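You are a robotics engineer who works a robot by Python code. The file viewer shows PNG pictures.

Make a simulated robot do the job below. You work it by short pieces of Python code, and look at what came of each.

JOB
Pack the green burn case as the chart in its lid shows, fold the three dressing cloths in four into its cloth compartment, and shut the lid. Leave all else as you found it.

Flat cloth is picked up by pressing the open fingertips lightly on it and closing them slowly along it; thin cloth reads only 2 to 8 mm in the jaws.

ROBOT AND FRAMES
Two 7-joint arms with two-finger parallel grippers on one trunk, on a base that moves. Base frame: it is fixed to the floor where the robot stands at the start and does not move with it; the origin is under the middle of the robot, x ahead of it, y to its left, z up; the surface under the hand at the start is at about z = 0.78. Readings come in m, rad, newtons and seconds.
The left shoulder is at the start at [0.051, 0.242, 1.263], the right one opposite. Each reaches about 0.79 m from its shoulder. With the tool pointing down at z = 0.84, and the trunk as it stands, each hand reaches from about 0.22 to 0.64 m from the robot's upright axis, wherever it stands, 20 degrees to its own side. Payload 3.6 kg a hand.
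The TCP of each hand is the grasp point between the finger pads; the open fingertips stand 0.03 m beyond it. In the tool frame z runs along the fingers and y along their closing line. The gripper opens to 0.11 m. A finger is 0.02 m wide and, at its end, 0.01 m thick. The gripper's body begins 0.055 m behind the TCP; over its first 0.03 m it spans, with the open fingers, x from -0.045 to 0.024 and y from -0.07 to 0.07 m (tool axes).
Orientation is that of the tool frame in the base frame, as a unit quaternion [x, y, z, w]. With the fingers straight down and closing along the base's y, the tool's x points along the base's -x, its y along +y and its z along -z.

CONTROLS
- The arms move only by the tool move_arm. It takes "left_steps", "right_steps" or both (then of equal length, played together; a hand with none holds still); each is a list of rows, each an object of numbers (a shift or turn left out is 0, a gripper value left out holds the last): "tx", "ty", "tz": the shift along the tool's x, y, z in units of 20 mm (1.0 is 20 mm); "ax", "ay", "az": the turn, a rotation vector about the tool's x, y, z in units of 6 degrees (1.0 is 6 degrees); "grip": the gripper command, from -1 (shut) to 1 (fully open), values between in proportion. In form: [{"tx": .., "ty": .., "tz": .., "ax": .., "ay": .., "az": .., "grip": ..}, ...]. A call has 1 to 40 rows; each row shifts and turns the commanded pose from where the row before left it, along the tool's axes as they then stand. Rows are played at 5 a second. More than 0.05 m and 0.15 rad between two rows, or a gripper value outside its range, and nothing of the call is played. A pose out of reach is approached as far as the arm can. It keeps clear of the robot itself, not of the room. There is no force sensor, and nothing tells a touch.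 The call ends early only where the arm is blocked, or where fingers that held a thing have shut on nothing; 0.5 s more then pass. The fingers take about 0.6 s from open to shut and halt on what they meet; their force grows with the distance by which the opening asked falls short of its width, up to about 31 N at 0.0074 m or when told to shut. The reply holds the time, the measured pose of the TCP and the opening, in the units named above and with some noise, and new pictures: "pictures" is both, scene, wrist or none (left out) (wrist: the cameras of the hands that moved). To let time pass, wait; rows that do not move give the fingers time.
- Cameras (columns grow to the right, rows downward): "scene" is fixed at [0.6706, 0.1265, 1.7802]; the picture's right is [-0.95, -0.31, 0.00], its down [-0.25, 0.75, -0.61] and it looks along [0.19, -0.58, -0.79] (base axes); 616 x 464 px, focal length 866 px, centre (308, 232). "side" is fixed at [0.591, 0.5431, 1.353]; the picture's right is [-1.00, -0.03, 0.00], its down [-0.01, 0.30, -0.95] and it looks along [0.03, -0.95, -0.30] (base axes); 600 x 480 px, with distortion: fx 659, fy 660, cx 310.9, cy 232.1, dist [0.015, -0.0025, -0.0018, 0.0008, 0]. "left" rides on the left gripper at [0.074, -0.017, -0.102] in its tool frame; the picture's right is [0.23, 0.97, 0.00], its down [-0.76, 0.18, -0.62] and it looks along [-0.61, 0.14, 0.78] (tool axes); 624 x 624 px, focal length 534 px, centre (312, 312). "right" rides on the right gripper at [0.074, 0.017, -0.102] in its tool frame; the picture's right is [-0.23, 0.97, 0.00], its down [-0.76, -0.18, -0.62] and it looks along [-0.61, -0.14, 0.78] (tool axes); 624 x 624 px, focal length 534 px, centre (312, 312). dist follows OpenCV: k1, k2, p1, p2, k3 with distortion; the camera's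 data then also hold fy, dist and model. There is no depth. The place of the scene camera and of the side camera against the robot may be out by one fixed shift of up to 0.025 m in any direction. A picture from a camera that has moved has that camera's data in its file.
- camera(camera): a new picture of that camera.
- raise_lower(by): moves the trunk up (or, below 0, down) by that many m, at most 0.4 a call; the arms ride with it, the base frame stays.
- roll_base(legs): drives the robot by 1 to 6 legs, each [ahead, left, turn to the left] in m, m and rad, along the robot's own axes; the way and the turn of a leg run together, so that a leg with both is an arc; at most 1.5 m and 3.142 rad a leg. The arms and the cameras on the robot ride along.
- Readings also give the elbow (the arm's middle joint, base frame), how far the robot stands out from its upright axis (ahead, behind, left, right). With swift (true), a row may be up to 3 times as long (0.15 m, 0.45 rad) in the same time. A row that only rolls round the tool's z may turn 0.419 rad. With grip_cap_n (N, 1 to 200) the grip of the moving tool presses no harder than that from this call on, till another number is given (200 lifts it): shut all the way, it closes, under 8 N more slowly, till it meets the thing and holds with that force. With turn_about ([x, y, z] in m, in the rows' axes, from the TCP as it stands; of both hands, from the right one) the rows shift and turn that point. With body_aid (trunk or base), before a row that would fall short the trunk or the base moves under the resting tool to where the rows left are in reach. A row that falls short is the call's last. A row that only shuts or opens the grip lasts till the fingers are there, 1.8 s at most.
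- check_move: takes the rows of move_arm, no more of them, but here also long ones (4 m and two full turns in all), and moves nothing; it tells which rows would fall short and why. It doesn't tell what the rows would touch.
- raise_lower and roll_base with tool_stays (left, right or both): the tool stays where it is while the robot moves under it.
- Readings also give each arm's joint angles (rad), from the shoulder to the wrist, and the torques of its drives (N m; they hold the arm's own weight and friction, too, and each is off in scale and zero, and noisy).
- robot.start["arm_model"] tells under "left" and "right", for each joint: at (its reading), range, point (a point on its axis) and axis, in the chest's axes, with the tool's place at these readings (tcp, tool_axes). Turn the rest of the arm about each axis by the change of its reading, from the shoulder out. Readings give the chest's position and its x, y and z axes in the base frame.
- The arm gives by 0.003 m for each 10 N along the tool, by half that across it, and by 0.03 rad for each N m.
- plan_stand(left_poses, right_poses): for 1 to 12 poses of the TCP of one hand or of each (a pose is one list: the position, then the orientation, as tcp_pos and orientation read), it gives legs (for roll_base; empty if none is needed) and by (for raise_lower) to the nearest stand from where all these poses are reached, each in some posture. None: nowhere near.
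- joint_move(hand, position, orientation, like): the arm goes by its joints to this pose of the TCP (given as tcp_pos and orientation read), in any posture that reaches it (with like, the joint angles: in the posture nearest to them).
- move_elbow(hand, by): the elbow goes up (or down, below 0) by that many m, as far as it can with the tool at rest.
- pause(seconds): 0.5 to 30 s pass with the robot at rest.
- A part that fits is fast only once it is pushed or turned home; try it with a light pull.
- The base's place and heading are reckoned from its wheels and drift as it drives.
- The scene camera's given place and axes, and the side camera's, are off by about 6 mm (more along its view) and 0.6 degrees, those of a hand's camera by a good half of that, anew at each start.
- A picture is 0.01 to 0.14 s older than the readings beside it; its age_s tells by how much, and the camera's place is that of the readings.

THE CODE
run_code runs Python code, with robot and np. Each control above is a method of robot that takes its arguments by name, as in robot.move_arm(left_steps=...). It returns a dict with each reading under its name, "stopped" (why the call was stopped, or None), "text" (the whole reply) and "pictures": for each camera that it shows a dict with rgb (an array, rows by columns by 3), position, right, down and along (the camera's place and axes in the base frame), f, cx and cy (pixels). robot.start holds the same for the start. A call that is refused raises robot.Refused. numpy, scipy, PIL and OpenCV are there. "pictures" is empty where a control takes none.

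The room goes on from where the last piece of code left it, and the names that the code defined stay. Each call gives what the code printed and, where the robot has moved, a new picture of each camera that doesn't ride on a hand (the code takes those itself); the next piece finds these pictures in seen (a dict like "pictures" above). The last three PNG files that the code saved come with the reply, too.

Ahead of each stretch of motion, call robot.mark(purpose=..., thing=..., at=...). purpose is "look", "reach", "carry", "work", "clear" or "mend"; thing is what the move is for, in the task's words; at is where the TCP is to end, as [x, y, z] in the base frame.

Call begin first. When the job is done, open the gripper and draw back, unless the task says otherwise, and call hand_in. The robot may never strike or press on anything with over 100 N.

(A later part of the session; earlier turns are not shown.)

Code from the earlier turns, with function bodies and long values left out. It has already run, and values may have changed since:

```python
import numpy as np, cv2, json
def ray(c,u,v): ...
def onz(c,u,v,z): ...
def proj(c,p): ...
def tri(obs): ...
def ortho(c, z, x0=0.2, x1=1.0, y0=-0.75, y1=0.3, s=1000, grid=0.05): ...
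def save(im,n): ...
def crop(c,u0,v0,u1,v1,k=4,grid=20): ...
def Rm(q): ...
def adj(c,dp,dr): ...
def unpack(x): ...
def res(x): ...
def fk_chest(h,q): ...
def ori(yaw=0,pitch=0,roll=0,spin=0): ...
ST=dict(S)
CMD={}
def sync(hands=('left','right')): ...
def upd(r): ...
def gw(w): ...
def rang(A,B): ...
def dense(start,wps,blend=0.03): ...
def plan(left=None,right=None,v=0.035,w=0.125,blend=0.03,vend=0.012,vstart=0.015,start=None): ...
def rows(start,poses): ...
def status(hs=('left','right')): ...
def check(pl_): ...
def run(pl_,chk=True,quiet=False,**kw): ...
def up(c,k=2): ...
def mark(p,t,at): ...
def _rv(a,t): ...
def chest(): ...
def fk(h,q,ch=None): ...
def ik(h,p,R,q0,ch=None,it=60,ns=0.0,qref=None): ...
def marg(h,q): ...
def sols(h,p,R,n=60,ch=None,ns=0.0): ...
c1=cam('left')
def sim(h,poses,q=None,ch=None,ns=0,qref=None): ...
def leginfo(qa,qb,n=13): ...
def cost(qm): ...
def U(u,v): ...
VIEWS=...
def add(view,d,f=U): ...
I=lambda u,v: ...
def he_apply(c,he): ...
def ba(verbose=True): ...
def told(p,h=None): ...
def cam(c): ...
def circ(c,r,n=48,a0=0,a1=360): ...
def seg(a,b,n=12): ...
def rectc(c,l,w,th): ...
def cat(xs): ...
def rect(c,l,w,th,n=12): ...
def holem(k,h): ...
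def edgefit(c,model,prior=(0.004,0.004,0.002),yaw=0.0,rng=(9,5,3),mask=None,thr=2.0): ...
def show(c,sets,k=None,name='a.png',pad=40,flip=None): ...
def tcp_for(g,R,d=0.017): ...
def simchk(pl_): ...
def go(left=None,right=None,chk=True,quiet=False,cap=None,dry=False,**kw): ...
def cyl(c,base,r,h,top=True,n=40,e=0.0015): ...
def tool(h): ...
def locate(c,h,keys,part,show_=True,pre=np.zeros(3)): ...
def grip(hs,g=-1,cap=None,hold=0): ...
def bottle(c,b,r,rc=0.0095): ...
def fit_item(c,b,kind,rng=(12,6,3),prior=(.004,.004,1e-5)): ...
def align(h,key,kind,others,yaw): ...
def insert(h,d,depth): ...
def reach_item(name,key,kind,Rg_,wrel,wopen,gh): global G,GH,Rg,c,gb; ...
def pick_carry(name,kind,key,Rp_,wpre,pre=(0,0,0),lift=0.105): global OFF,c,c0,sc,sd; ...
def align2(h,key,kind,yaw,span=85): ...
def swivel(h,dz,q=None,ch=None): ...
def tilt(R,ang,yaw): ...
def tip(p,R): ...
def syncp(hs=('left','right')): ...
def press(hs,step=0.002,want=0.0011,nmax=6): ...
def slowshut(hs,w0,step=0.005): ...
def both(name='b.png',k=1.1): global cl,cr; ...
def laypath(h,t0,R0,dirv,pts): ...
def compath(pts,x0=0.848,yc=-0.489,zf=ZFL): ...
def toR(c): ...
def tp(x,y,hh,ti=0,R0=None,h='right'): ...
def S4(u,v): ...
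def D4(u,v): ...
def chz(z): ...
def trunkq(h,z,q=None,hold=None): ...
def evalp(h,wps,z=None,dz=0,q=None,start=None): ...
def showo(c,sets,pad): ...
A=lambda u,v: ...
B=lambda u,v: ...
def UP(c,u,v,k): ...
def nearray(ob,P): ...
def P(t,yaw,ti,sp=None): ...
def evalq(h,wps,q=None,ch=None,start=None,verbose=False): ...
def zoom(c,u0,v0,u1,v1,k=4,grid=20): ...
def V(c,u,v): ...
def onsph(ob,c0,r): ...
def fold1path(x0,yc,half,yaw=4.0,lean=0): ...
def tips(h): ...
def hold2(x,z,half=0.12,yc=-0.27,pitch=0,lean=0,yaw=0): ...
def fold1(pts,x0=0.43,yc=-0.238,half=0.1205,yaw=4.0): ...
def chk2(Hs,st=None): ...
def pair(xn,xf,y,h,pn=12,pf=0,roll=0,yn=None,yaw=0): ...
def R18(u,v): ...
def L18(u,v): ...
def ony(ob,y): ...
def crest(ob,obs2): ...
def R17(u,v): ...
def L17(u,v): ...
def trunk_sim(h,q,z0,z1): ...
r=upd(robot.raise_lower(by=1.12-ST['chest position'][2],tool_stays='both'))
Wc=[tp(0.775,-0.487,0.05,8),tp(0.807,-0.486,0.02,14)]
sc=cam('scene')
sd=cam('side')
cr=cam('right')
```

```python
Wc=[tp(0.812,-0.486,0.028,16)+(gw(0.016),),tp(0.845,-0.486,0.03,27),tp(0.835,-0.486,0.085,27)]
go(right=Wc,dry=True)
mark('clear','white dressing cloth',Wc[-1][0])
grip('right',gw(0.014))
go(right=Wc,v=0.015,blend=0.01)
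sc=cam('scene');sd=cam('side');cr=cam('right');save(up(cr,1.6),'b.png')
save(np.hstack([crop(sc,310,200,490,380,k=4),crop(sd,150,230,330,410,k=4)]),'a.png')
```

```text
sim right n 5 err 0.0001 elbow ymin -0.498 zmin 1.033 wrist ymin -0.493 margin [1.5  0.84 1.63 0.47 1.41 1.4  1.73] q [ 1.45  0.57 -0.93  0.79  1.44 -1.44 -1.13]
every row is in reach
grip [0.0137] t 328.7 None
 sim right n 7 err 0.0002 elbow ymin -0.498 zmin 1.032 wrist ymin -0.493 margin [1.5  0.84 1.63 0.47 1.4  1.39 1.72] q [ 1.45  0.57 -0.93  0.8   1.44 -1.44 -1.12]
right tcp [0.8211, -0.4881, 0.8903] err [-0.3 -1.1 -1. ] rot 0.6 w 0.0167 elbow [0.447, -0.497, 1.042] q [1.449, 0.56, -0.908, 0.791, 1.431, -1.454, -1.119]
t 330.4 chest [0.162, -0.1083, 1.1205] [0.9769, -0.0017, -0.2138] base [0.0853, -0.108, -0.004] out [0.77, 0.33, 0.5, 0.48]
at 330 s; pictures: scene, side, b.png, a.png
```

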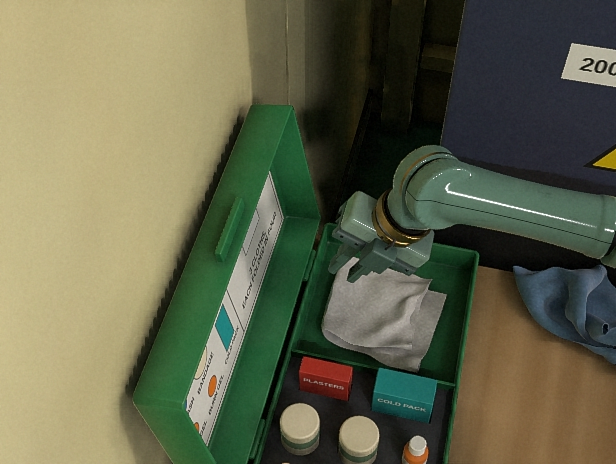

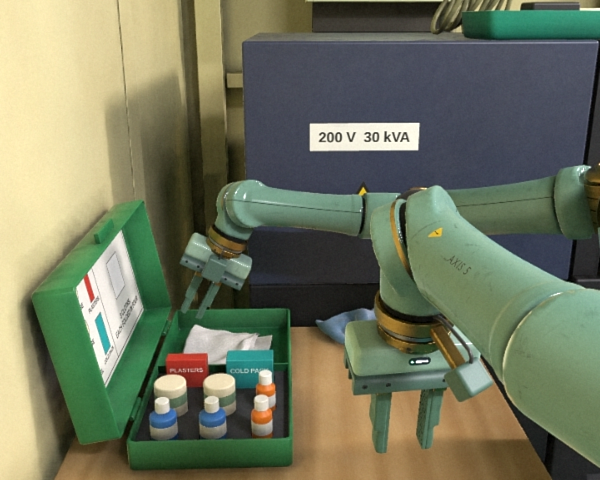

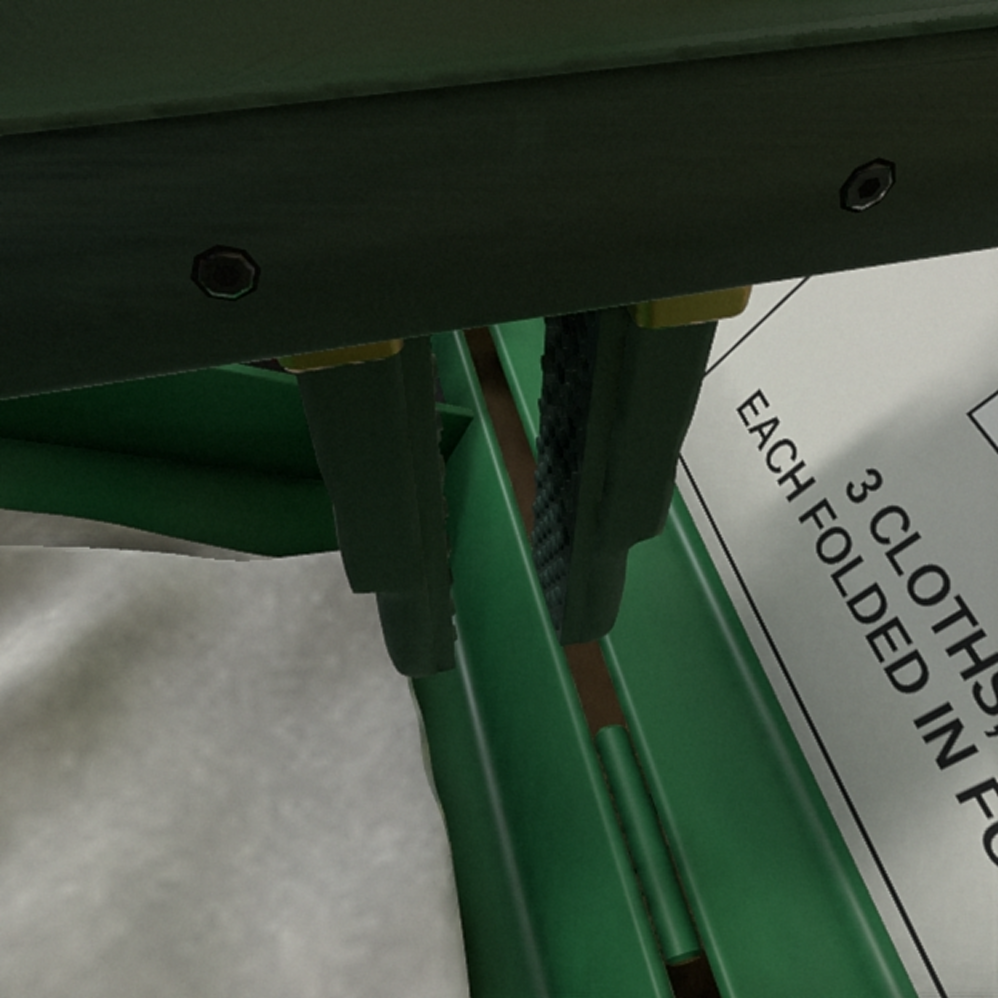

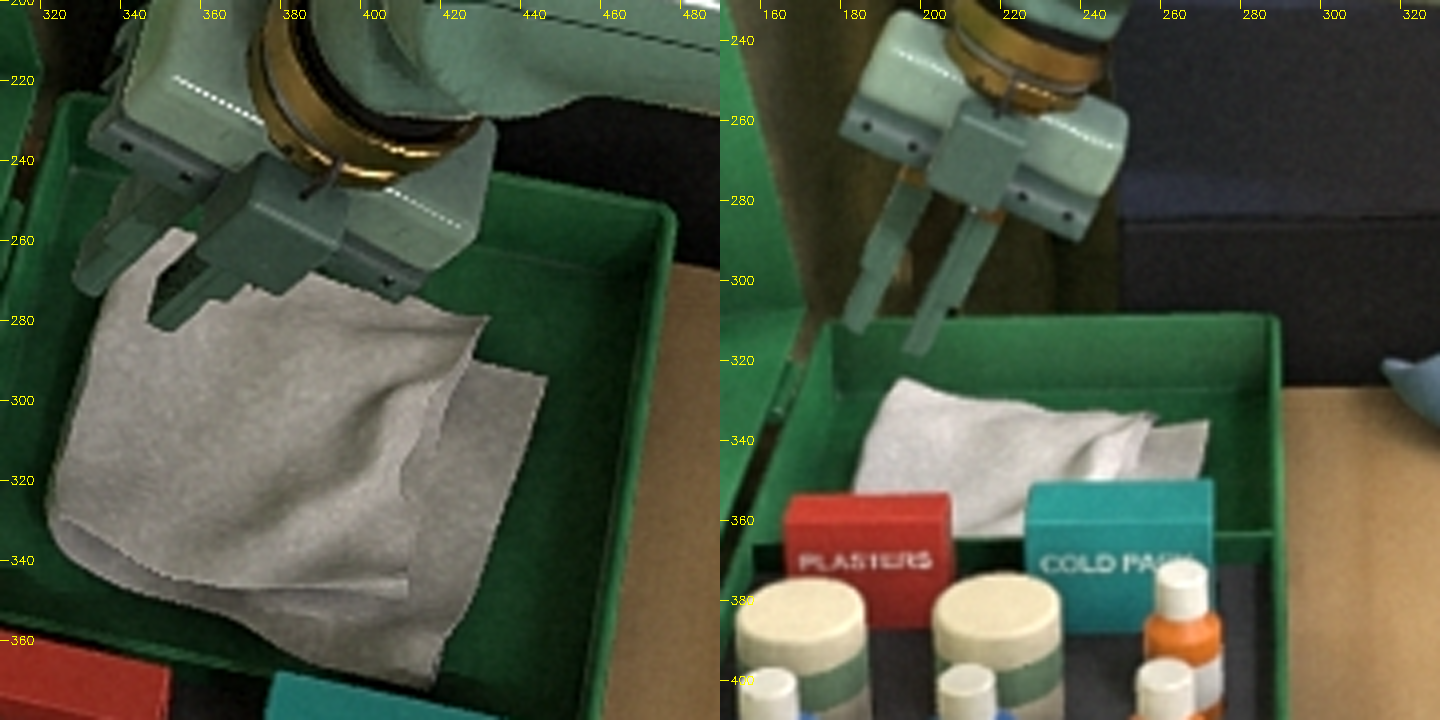

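```python
for n,uv,z in (('bot open',(446,294),0.79),('bot loop',(418,372),0.791),('top open',(431,279),0.798),('top loop',(412,348),0.80),('fold R',(353,257),0.80),('fold L',(322,330),0.80)): print(n,onz(sc,*uv,z).round(3))
print(tri([(sc,446,294),(sd,272,335.5)]),tri([(sc,431,279),(sd,258,333.5)]),tri([(sc,353,257),(sd,195.5,324.5)]))
im=np.mean([cam('scene')['rgb'].astype(float) for i in range(4)],0);d_=dict(sc);d_['rgb']=np.clip(im*1.3,0,255).astype(np.uint8)
save(ortho(d_,0.795,0.64,0.9,-0.61,-0.36,4000,0.02),'d.png')
```

```text
bot open [ 0.704 -0.543  0.79 ]
bot loop [ 0.712 -0.413  0.791]
top open [ 0.729 -0.556  0.798]
top loop [ 0.728 -0.44   0.8  ]
fold R [ 0.842 -0.557  0.8  ]
fold L [ 0.847 -0.43   0.8  ]
(array([ 0.7032, -0.5351,  0.8019]), [0.0005, 0.0005]) (array([ 0.7301, -0.5583,  0.7942]), [0.0011, 0.0011]) (array([ 0.842 , -0.544 ,  0.8178]), [0.0034, 0.0034])
at 330 s; pictures: d.png
```

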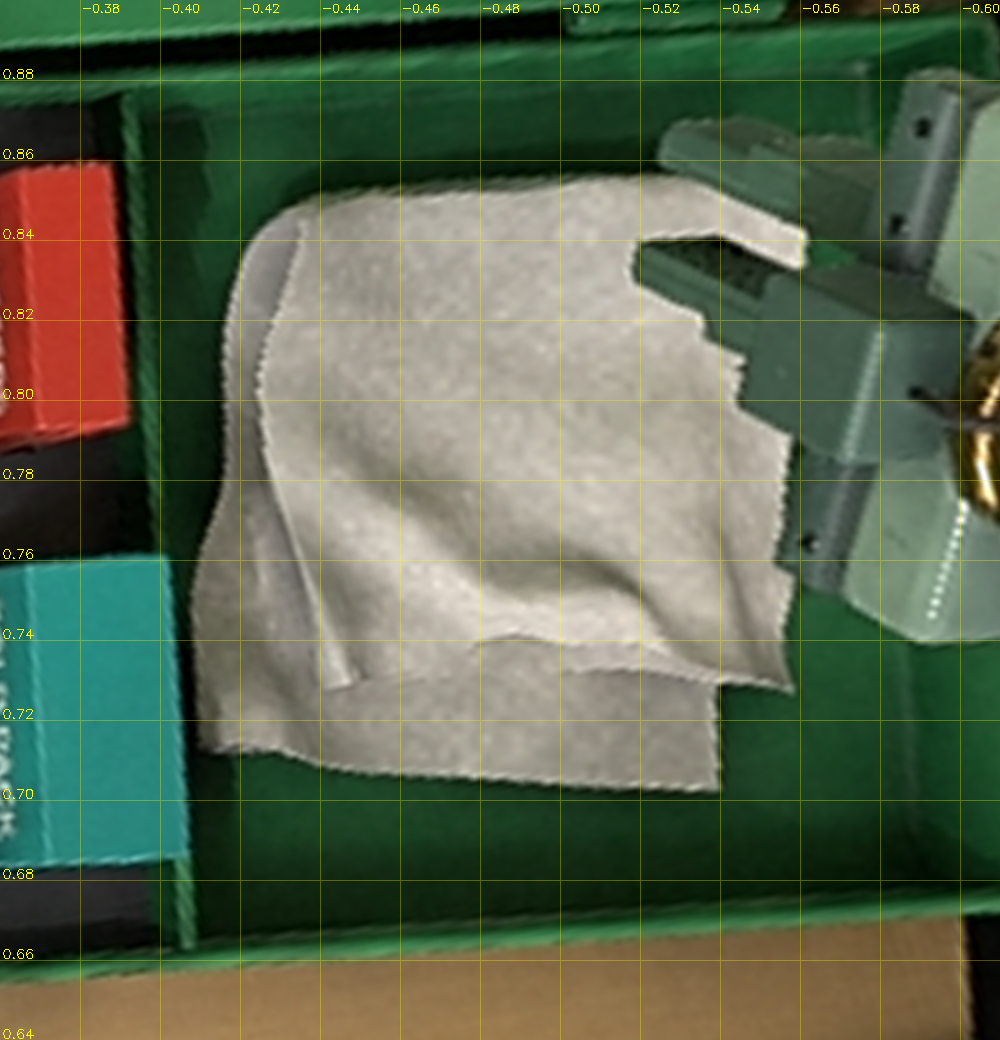

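```python
Wc=[tp(0.765,-0.473,0.045,10)+(gw(0.0125),),tp(0.752,-0.468,0.009,5)]
mark('work','white dressing cloth',tp(0.732,-0.446,0.006,4)[0])
go(right=Wc,v=0.025,vend=0.005)
press(['right'],step=0.002,want=-0.0003,nmax=4)
status(['right'])
cr=cam('right');save(up(cr,1.4),'b.png')
```

```text
sim right n 6 err 0.0001 elbow ymin -0.503 zmin 1.019 wrist ymin -0.49 margin [1.53 0.93 1.6  0.76 1.25 1.06 1.92] q [ 1.37  0.53 -0.97  0.8   1.61 -1.8  -0.93]
right tcp [0.7488, -0.4689, 0.8173] err [-0.6 -0.7 -1.2] rot 0.7 w 0.0106 elbow [0.4441, -0.4871, 1.0181] q [1.37, 0.529, -0.958, 0.796, 1.606, -1.819, -0.915]
t 332.2 chest [0.1621, -0.1081, 1.1205] [0.9769, -0.0018, -0.2139] base [0.0853, -0.108, -0.004] out [0.72, 0.33, 0.5, 0.46]
  z {'right': (0.8173, np.float64(-1.2), 19.57)}
  z {'right': (0.8166, np.float64(0.1), 17.95)}
right tcp [0.7492, -0.4688, 0.8166] err [-0.2 -0.6  0.1] rot 0.6 w 0.011 elbow [0.4452, -0.4861, 1.0181] q [1.37, 0.525, -0.958, 0.789, 1.604, -1.813, -0.922]
t 332.6 chest [0.1619, -0.1082, 1.1206] [0.9769, -0.0018, -0.2137] base [0.0853, -0.108, -0.004] out [0.72, 0.33, 0.5, 0.46]
at 333 s; pictures: scene, side, b.png
```

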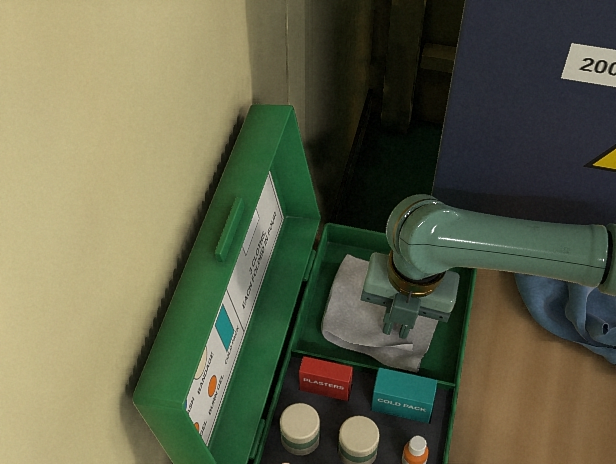

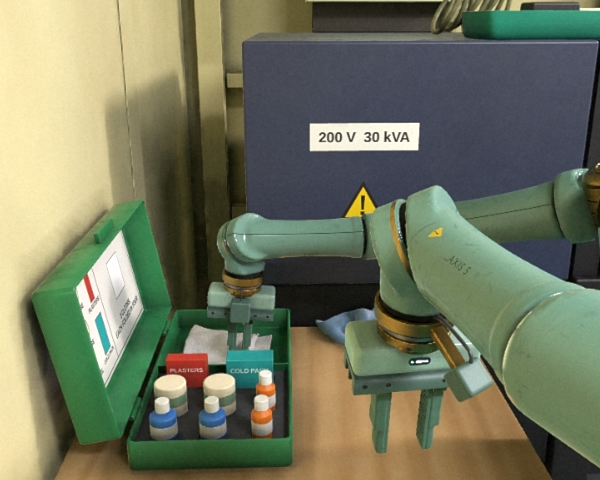

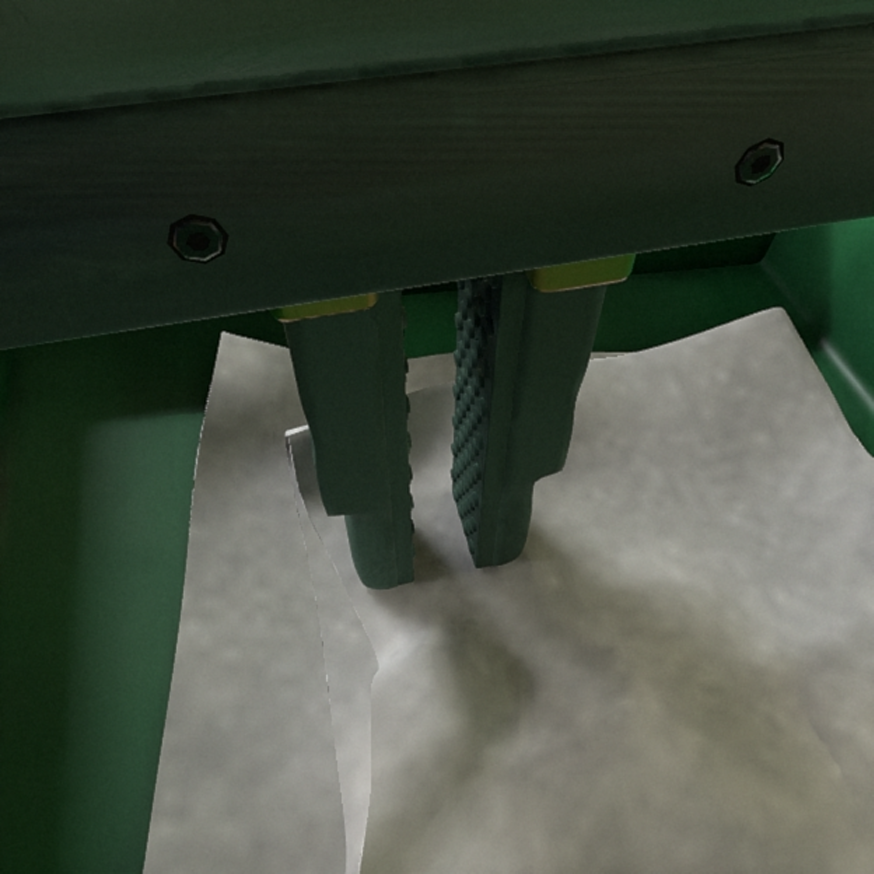

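```python
p0,R0_,_=CMD['right']
p1=p0+[-0.021,0.018,0.0006]
go(right=[(p0+[-0.002,0.002,0.0006],R0_),(p1,R0_),(p1+[0,-0.002,0.06],R0_),(p1+[-0.04,-0.03,0.12],R0_)],v=[0.008,0.008,0.025,0.035],blend=0.003)
sc=cam('scene');sd=cam('side');cr=cam('right');save(up(cr,1.4),'b.png')
im=np.mean([cam('scene')['rgb'].astype(float) for i in range(3)],0);d_=dict(sc);d_['rgb']=np.clip(im*1.3,0,255).astype(np.uint8)
save(ortho(d_,0.795,0.64,0.9,-0.61,-0.36,3500,0.02),'d.png');save(crop(sd,170,290,310,390,k=7),'c.png')
```

```text
sim right n 9 err 0.0 elbow ymin -0.562 zmin 1.008 wrist ymin -0.481 margin [1.52 0.95 1.6  0.83 0.86 0.66 2.12] q [ 1.45  0.82 -0.96  1.33  2.   -2.21 -0.48]
right tcp [0.6881, -0.4808, 0.9361] err [-0.3 -0.6 -1. ] rot 0.4 w 0.0137 elbow [0.403, -0.5618, 1.056] q [1.447, 0.82, -0.963, 1.328, 2.005, -2.211, -0.469]
t 334.9 chest [0.1621, -0.1083, 1.1205] [0.9769, -0.0017, -0.2139] base [0.0853, -0.108, -0.004] out [0.66, 0.33, 0.5, 0.53]
at 335 s; pictures: scene, side, b.png, d.png, c.png
```

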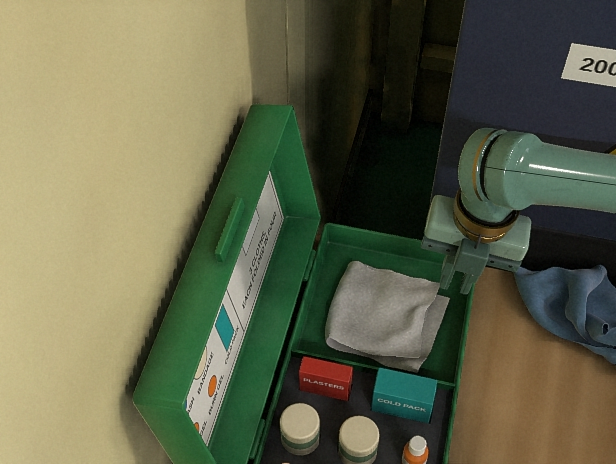

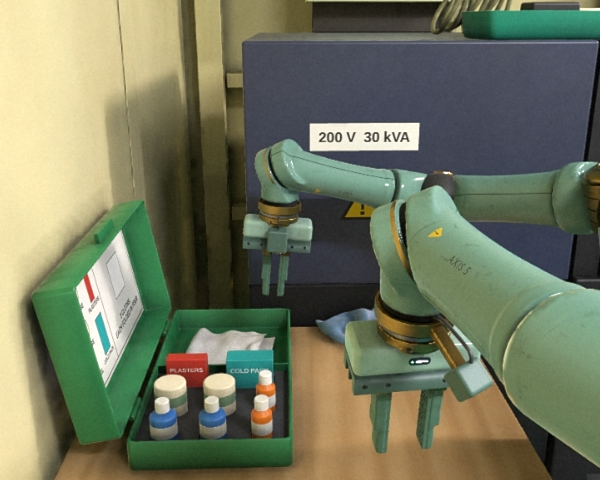

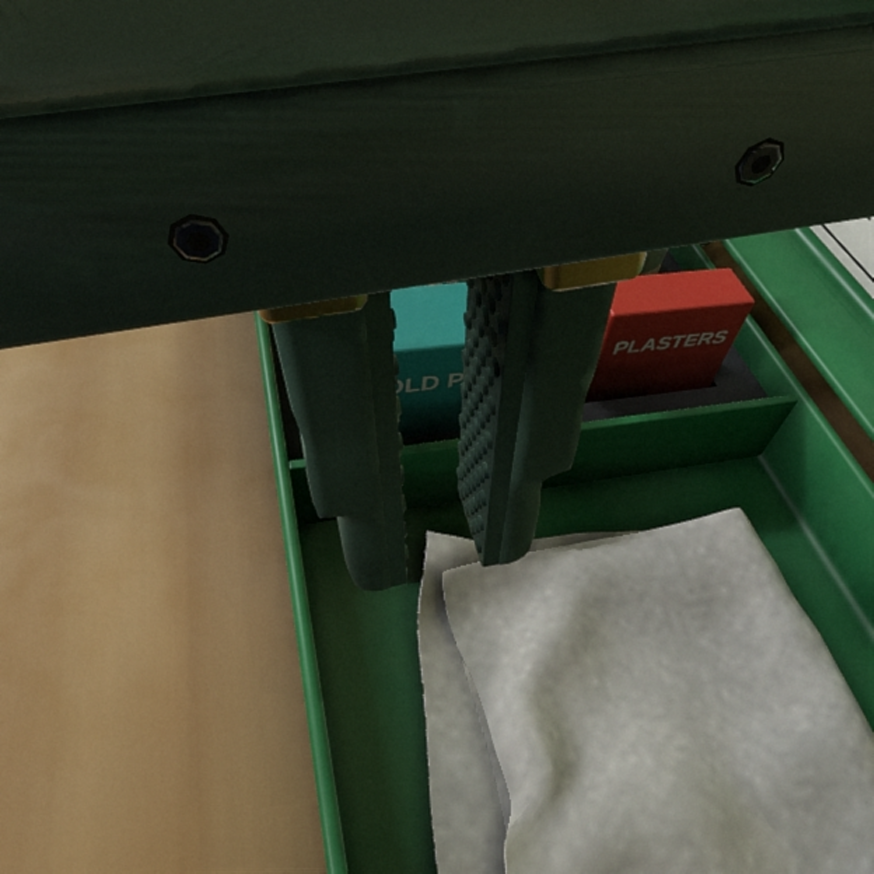

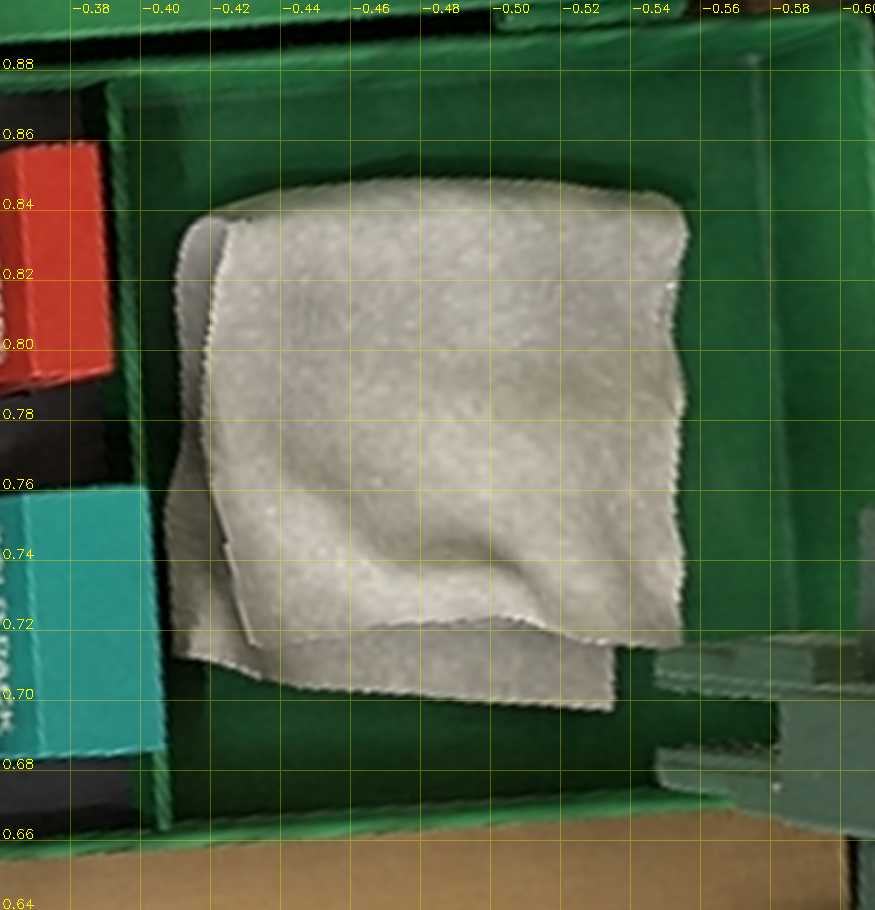

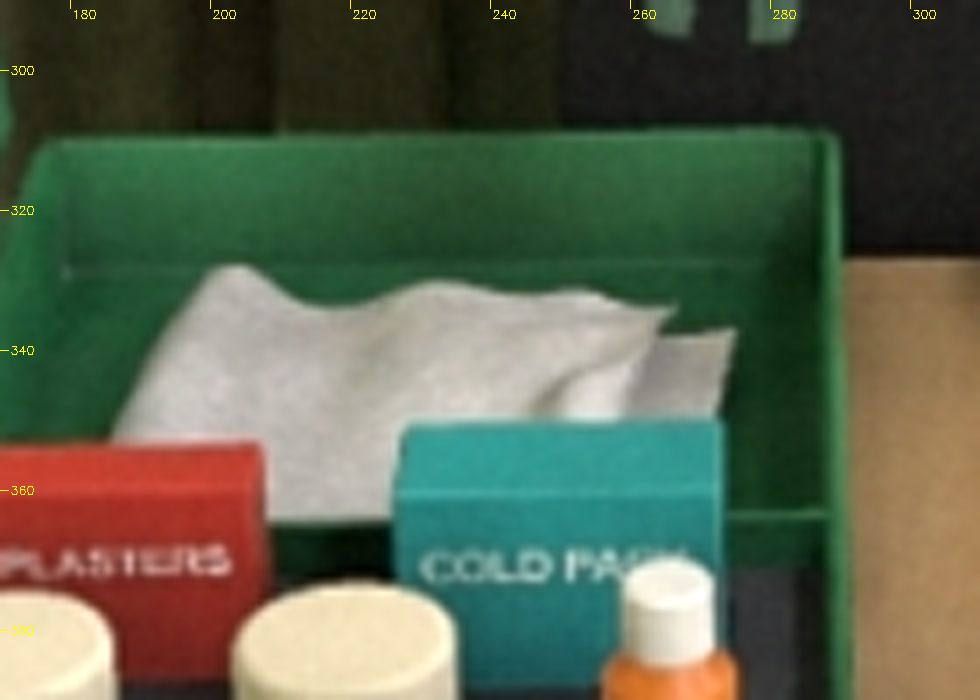

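```python
cl=cam('left');clA=cl
save(zoom(cl,0,200,624,624,2.4,50),'a.png')
print(cl['position'])
import os;print(sorted(os.listdir('.')))
for n in ['c1','c2','c3','c4','c5','c6','c7','cr0','P0']:
    c=globals().get(n)
    if isinstance(c,dict) and 'position' in c: print(n,np.round(c['position'],3),np.round(c['along'],2),proj(c,[0.48,-0.02,0.8]).round())
print({k:(np.round(v['position'],3),proj(v,[0.48,-0.02,0.8]).round()) for k,v in robot.start['pictures'].items()})
```

```text
[0.4948 0.1103 1.0862]
['.link', '.mark', '.new', '.shown', 'a.png', 'b.png', 'c.png', 'd.png', 'e.png', 'left0.png', 'now.json', 'pics', 'printed.txt', 'right0.png', 'scene0.png', 'side0.png']
c1 [ 0.254 -0.037  1.204] [ 0.22  0.14 -0.96] [228. 454.]
c2 [0.407 0.169 1.329] [ 0.75  0.02 -0.67] [  81. -162.]
c3 [ 0.377 -0.166  1.314] [ 0.69 -0.02 -0.72] [484. -35.]
c4 [ 0.376 -0.168  1.094] [ 0.69 -0.02 -0.72] [587.  54.]
c5 [0.407 0.169 1.109] [ 0.75  0.02 -0.66] [-67. -93.]
c6 [ 0.461 -0.276  1.094] [ 0.69 -0.02 -0.72] [ 912. -178.]
c7 [0.492 0.06  1.109] [ 0.75  0.02 -0.66] [ 125. -354.]
cr0 [ 0.548 -0.438  1.243] [ 0.1   0.62 -0.78] [433. 344.]
{'scene': (array([0.671, 0.126, 1.78 ]), array([546., 792.])), 'right': (array([ 0.334, -0.381,  1.192]), array([904.,  14.])), 'left': (array([0.339, 0.004, 1.271]), array([248.,  82.])), 'side': (array([0.591, 0.543, 1.353]), array([431., 572.]))}
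at 335 s; pictures: a.png
```

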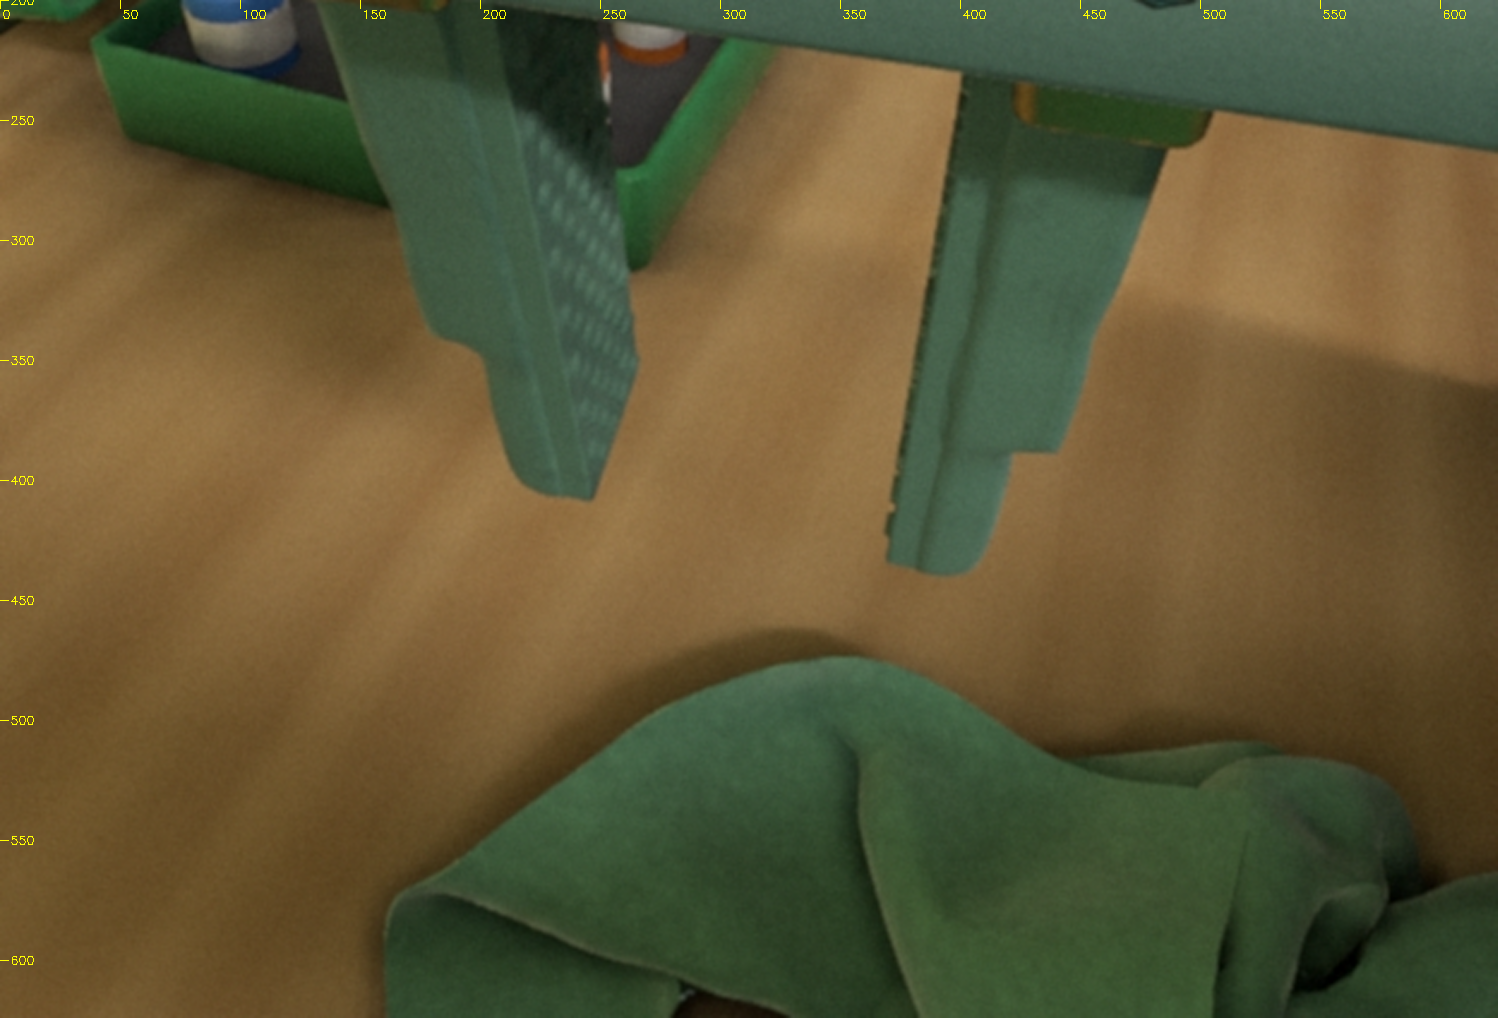

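```python
box=np.array([[x,y,0.8] for x in(0.34,0.63) for y in(-0.1,0.08)])
save(show(c1,[box],k=3,name=None,pad=10),'a.png')
save(show(robot.start['pictures']['left'],[box],k=3,name=None,pad=10),'b.png')
print([ (k,type(v)) for k,v in VIEWS.items()] if isinstance(VIEWS,dict) else type(VIEWS))
```

```text
[('scene', <class 'tuple'>), ('side', <class 'tuple'>), ('left', <class 'tuple'>), ('right', <class 'tuple'>), ('c2', <class 'tuple'>), ('c3', <class 'tuple'>), ('c4', <class 'tuple'>), ('c5', <class 'tuple'>), ('c6', <class 'tuple'>), ('c7', <class 'tuple'>)]
at 335 s; pictures: a.png, b.png
```

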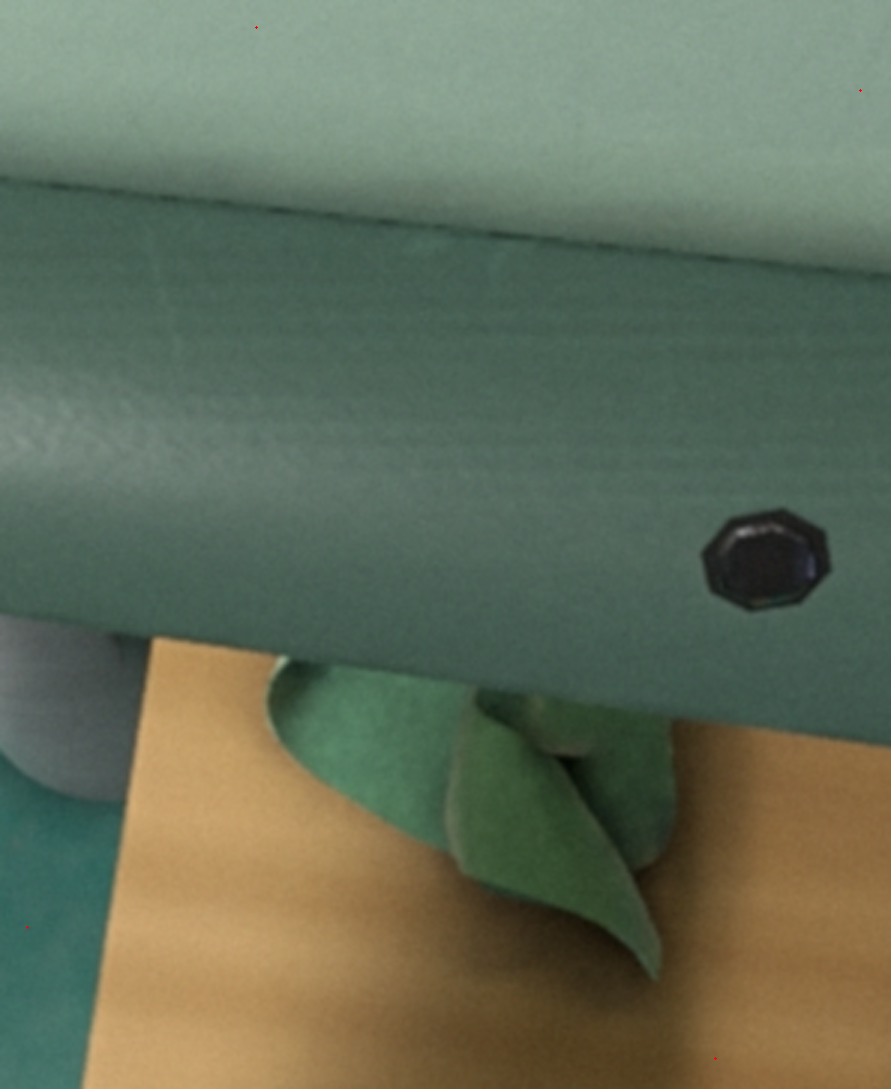

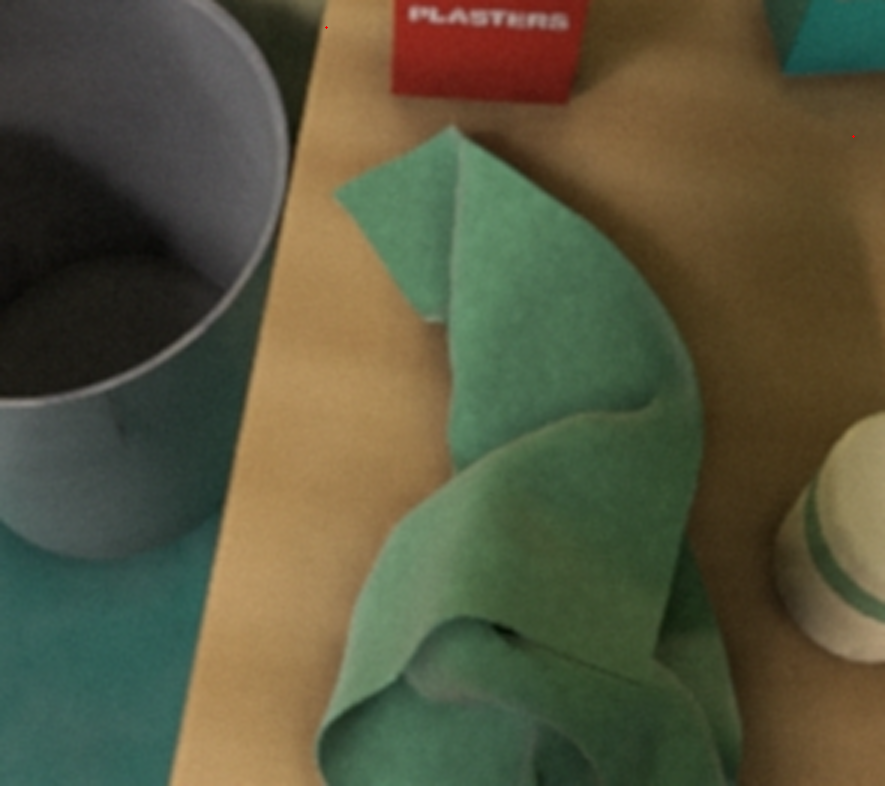

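```python
def showpix(c,sets,k,pad):
    uv=np.vstack([proj(c,s) for s in sets]);H,W=c['rgb'].shape[:2]
    u0,v0=np.maximum(uv.min(0)-pad,0).astype(int);u1,v1=np.minimum(uv.max(0)+pad,[W,H]).astype(int)
    return (lambda u,v:(c,u1-u/k,v1-v/k)) if H==624 else (lambda u,v:(c,u0+u/k,v0+v/k))
f_=showpix(robot.start['pictures']['left'],[box],3,10)
for uv in ((335,193),(453,125),(425,320),(455,230)): print(onz(*f_(*uv),0.788).round(3))
Wl=[P([0.555,0.04,0.92],-35,3),P([0.565,0.05,0.865],5,0)+(gw(0.032),)]
Wr=[P([0.63,-0.41,0.94],85,5),P([0.56,-0.33,0.96],65,15)+(gw(0.035),)]
mark('reach','green dressing cloth',[0.575,0.045,0.813])
go(left=Wl,right=Wr)
cl=cam('left');cr=cam('right');save(np.hstack([zoom(cl,50,200,574,624,2,50)]),'a.png');save(ortho(cl,0.785,0.5,0.66,-0.04,0.12,5000,0.02),'d.png')
```

```text
[0.575 0.064 0.788]
[0.61  0.031 0.788]
[0.54  0.026 0.788]
[0.572 0.022 0.788]
 sim left n 13 err 0.0001 elbow ymin 0.294 zmin 1.181 wrist ymin 0.046 margin [0.86 1.03 0.53 0.44 0.57 1.2  1.29] q [ 2.08  0.62 -2.04  1.91  2.12 -1.44  1.71]
 sim right n 13 err 0.0 elbow ymin -0.6 zmin 1.058 wrist ymin -0.474 margin [1.42 1.23 1.46 0.46 0.54 0.6  2.46] q [ 1.55  1.01 -1.09  2.05  2.27 -1.98  0.54]
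Traceback (most recent call last):
  File "code150", line 11, in <module>
    go(left=Wl,right=Wr)
    ~~^^^^^^^^^^^^^^^^^^
  File "code20", line 51, in go
    pl_=plan(left,right,**kw);simchk(pl_)
                              ~~~~~~^^^^^
  File "code20", line 48, in simchk
    if h=='right' and (E[:,1].min()<-0.578 or W[:,1].min()<-0.585): raise RuntimeError('machine')
                                                                    ^^^^^^^^^^^^^^^^^^^^^^^^^^^^^
RuntimeError: machine
at 335 s; pictures: none, as the robot has not moved
```

```python
Wr=[P([0.67,-0.39,0.93],88,0),P([0.61,-0.28,0.95],70,3)+(gw(0.035),)]
go(left=Wl,right=Wr)
cl=cam('left');cr=cam('right');save(np.hstack([zoom(cl,50,200,574,624,2,50)]),'a.png');save(ortho(cl,0.785,0.5,0.66,-0.04,0.12,5000,0.02),'d.png')
```

```text
sim left n 13 err 0.0001 elbow ymin 0.294 zmin 1.181 wrist ymin 0.046 margin [0.86 1.03 0.53 0.44 0.57 1.2  1.29] q [ 2.08  0.62 -2.04  1.91  2.12 -1.44  1.71]
 sim right n 13 err 0.0 elbow ymin -0.559 zmin 1.058 wrist ymin -0.469 margin [1.26 1.07 1.27 0.78 0.54 0.54 2.4 ] q [ 1.71  0.66 -1.3   1.74  2.32 -2.18  0.6 ]
left tcp [0.5656, 0.0506, 0.8943] err [ 0.6  0.6 -0.7] rot 0.4 w 0.0327 elbow [0.4421, 0.296, 1.1791] q [2.07, 0.63, -2.032, 1.911, 2.119, -1.449, 1.714]
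right tcp [0.6097, -0.2817, 0.979] err [ 0.2 -0.2 -1. ] rot 0.6 w 0.0357 elbow [0.442, -0.522, 1.109] q [1.73, 0.668, -1.328, 1.73, 2.323, -2.154, 0.593]
t 338.1 chest [0.162, -0.1082, 1.1205] [0.9769, -0.0018, -0.2138] base [0.0853, -0.108, -0.004] out [0.59, 0.33, 0.48, 0.48]
at 338 s; pictures: scene, side, a.png, d.png
```

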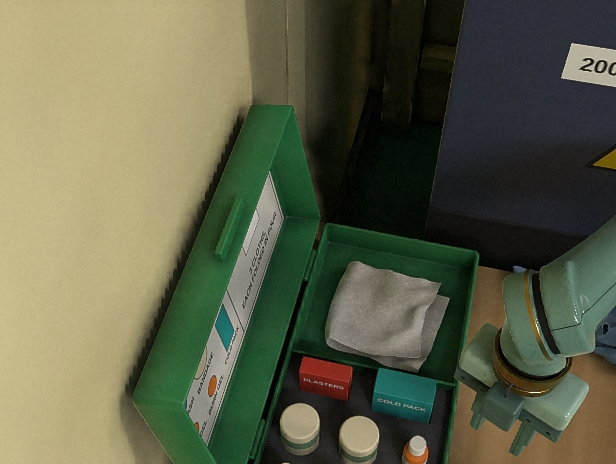

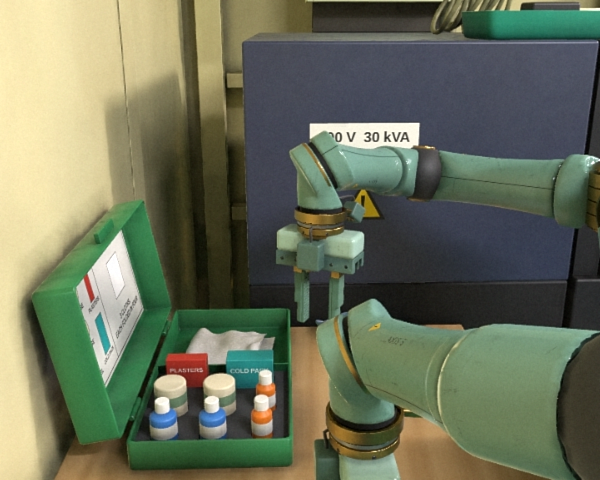

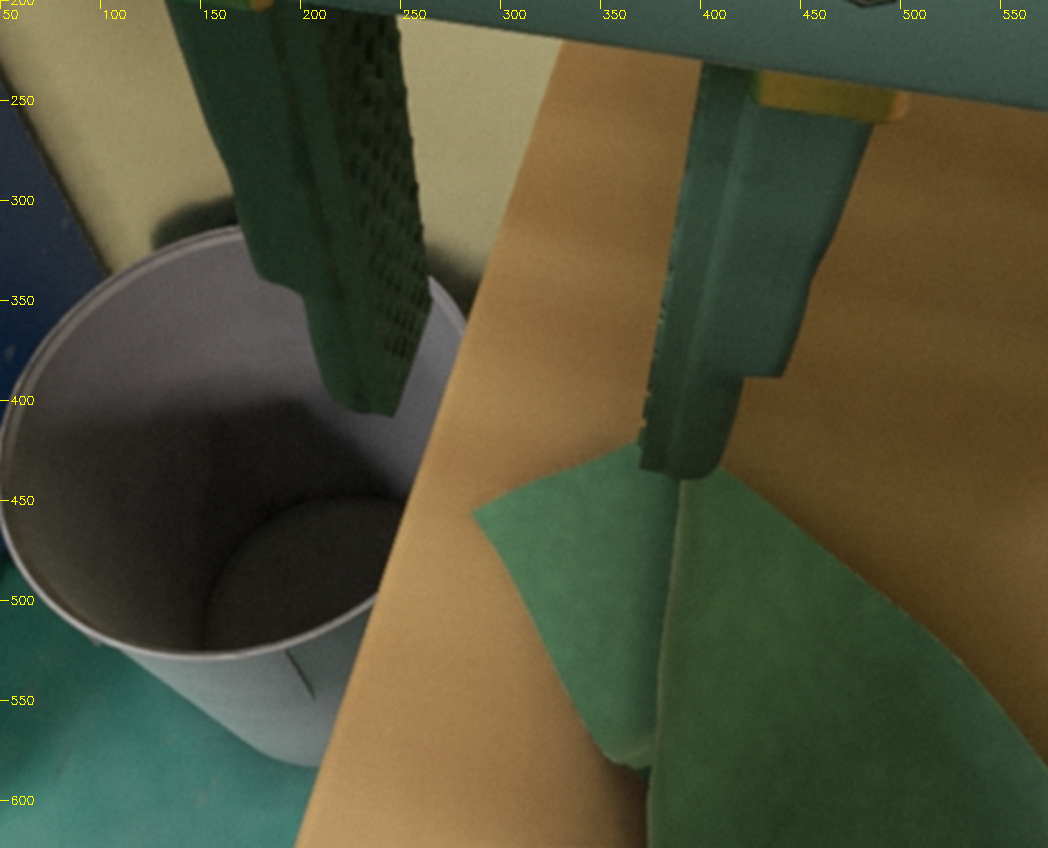

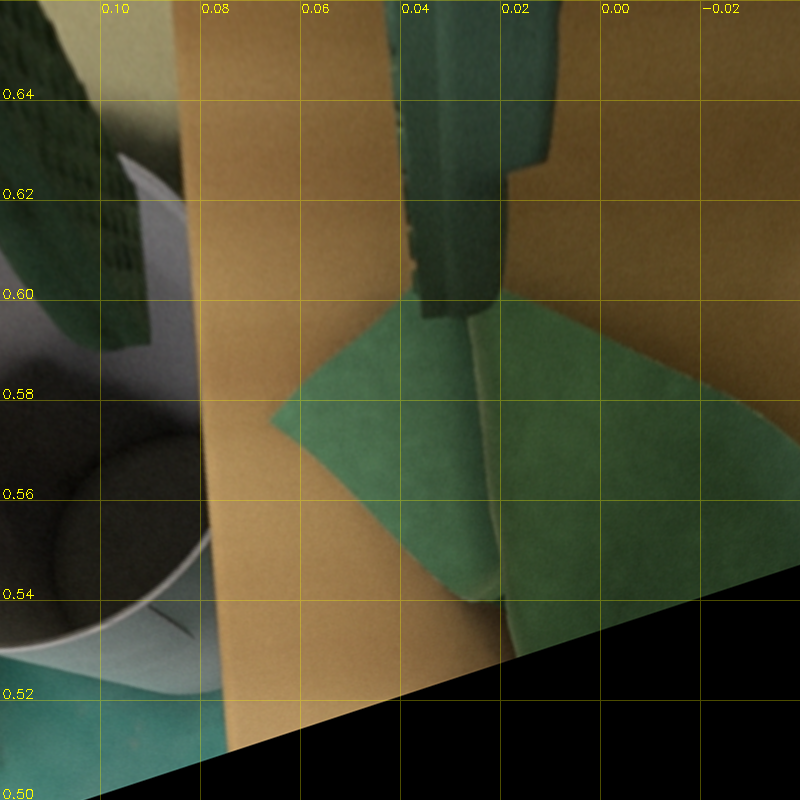

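```python
Rq=ori(-2);t0=np.array([0.5745,0.0495,0.8135])
go(left=[(t0+[0,0,0.03],Rq,gw(0.029)),(t0,Rq)],v=0.025,vend=0.005)
press(['left'],step=0.002,want=0.0006,nmax=4)
slowshut(['left'],0.029,step=0.005)
cl=cam('left');a=zoom(cl,100,200,524,624,2,0)
mark('carry','green dressing cloth',[0.53,-0.13,1.24])
go(left=[(t0+[-0.005,-0.015,0.05],Rq)],v=0.025)
cl=cam('left');save(np.hstack([a,zoom(cl,100,200,524,624,2,0)]),'a.png')
```

```text
sim left n 5 err 0.0001 elbow ymin 0.284 zmin 1.125 wrist ymin 0.05 margin [0.93 0.99 0.52 0.62 0.78 1.43 1.32] q [ 1.87  0.59 -2.05  1.81  1.91 -1.34  1.56]
left tcp [0.5753, 0.0492, 0.8151] err [ 0.8 -0.3  1.6] rot 0.3 w 0.0285 elbow [0.4551, 0.2851, 1.1251] q [1.866, 0.59, -2.039, 1.806, 1.918, -1.346, 1.552]
t 339.8 chest [0.1614, -0.1082, 1.1206] [0.977, -0.0016, -0.2132] base [0.0853, -0.108, -0.004] out [0.59, 0.33, 0.46, 0.48]
  z {'left': (0.8151, np.float64(1.6), 17.34)}
shut [0.0] None 342.1
 sim left n 3 err 0.0 elbow ymin 0.28 zmin 1.134 wrist ymin 0.035 margin [0.99 0.97 0.53 0.65 0.82 1.44 1.39] q [ 1.97  0.57 -2.02  1.86  2.04 -1.42  1.61]
left tcp [0.5703, 0.0349, 0.8632] err [ 0.8  0.4 -0.3] rot 0.4 w 0.0 elbow [0.455, 0.2801, 1.1559] q [1.972, 0.574, -2.014, 1.855, 2.046, -1.424, 1.611]
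t 343.2 chest [0.162, -0.1082, 1.1205] [0.9769, -0.0017, -0.2138] base [0.0853, -0.108, -0.004] out [0.59, 0.33, 0.46, 0.48]
at 343 s; pictures: scene, side, a.png
```

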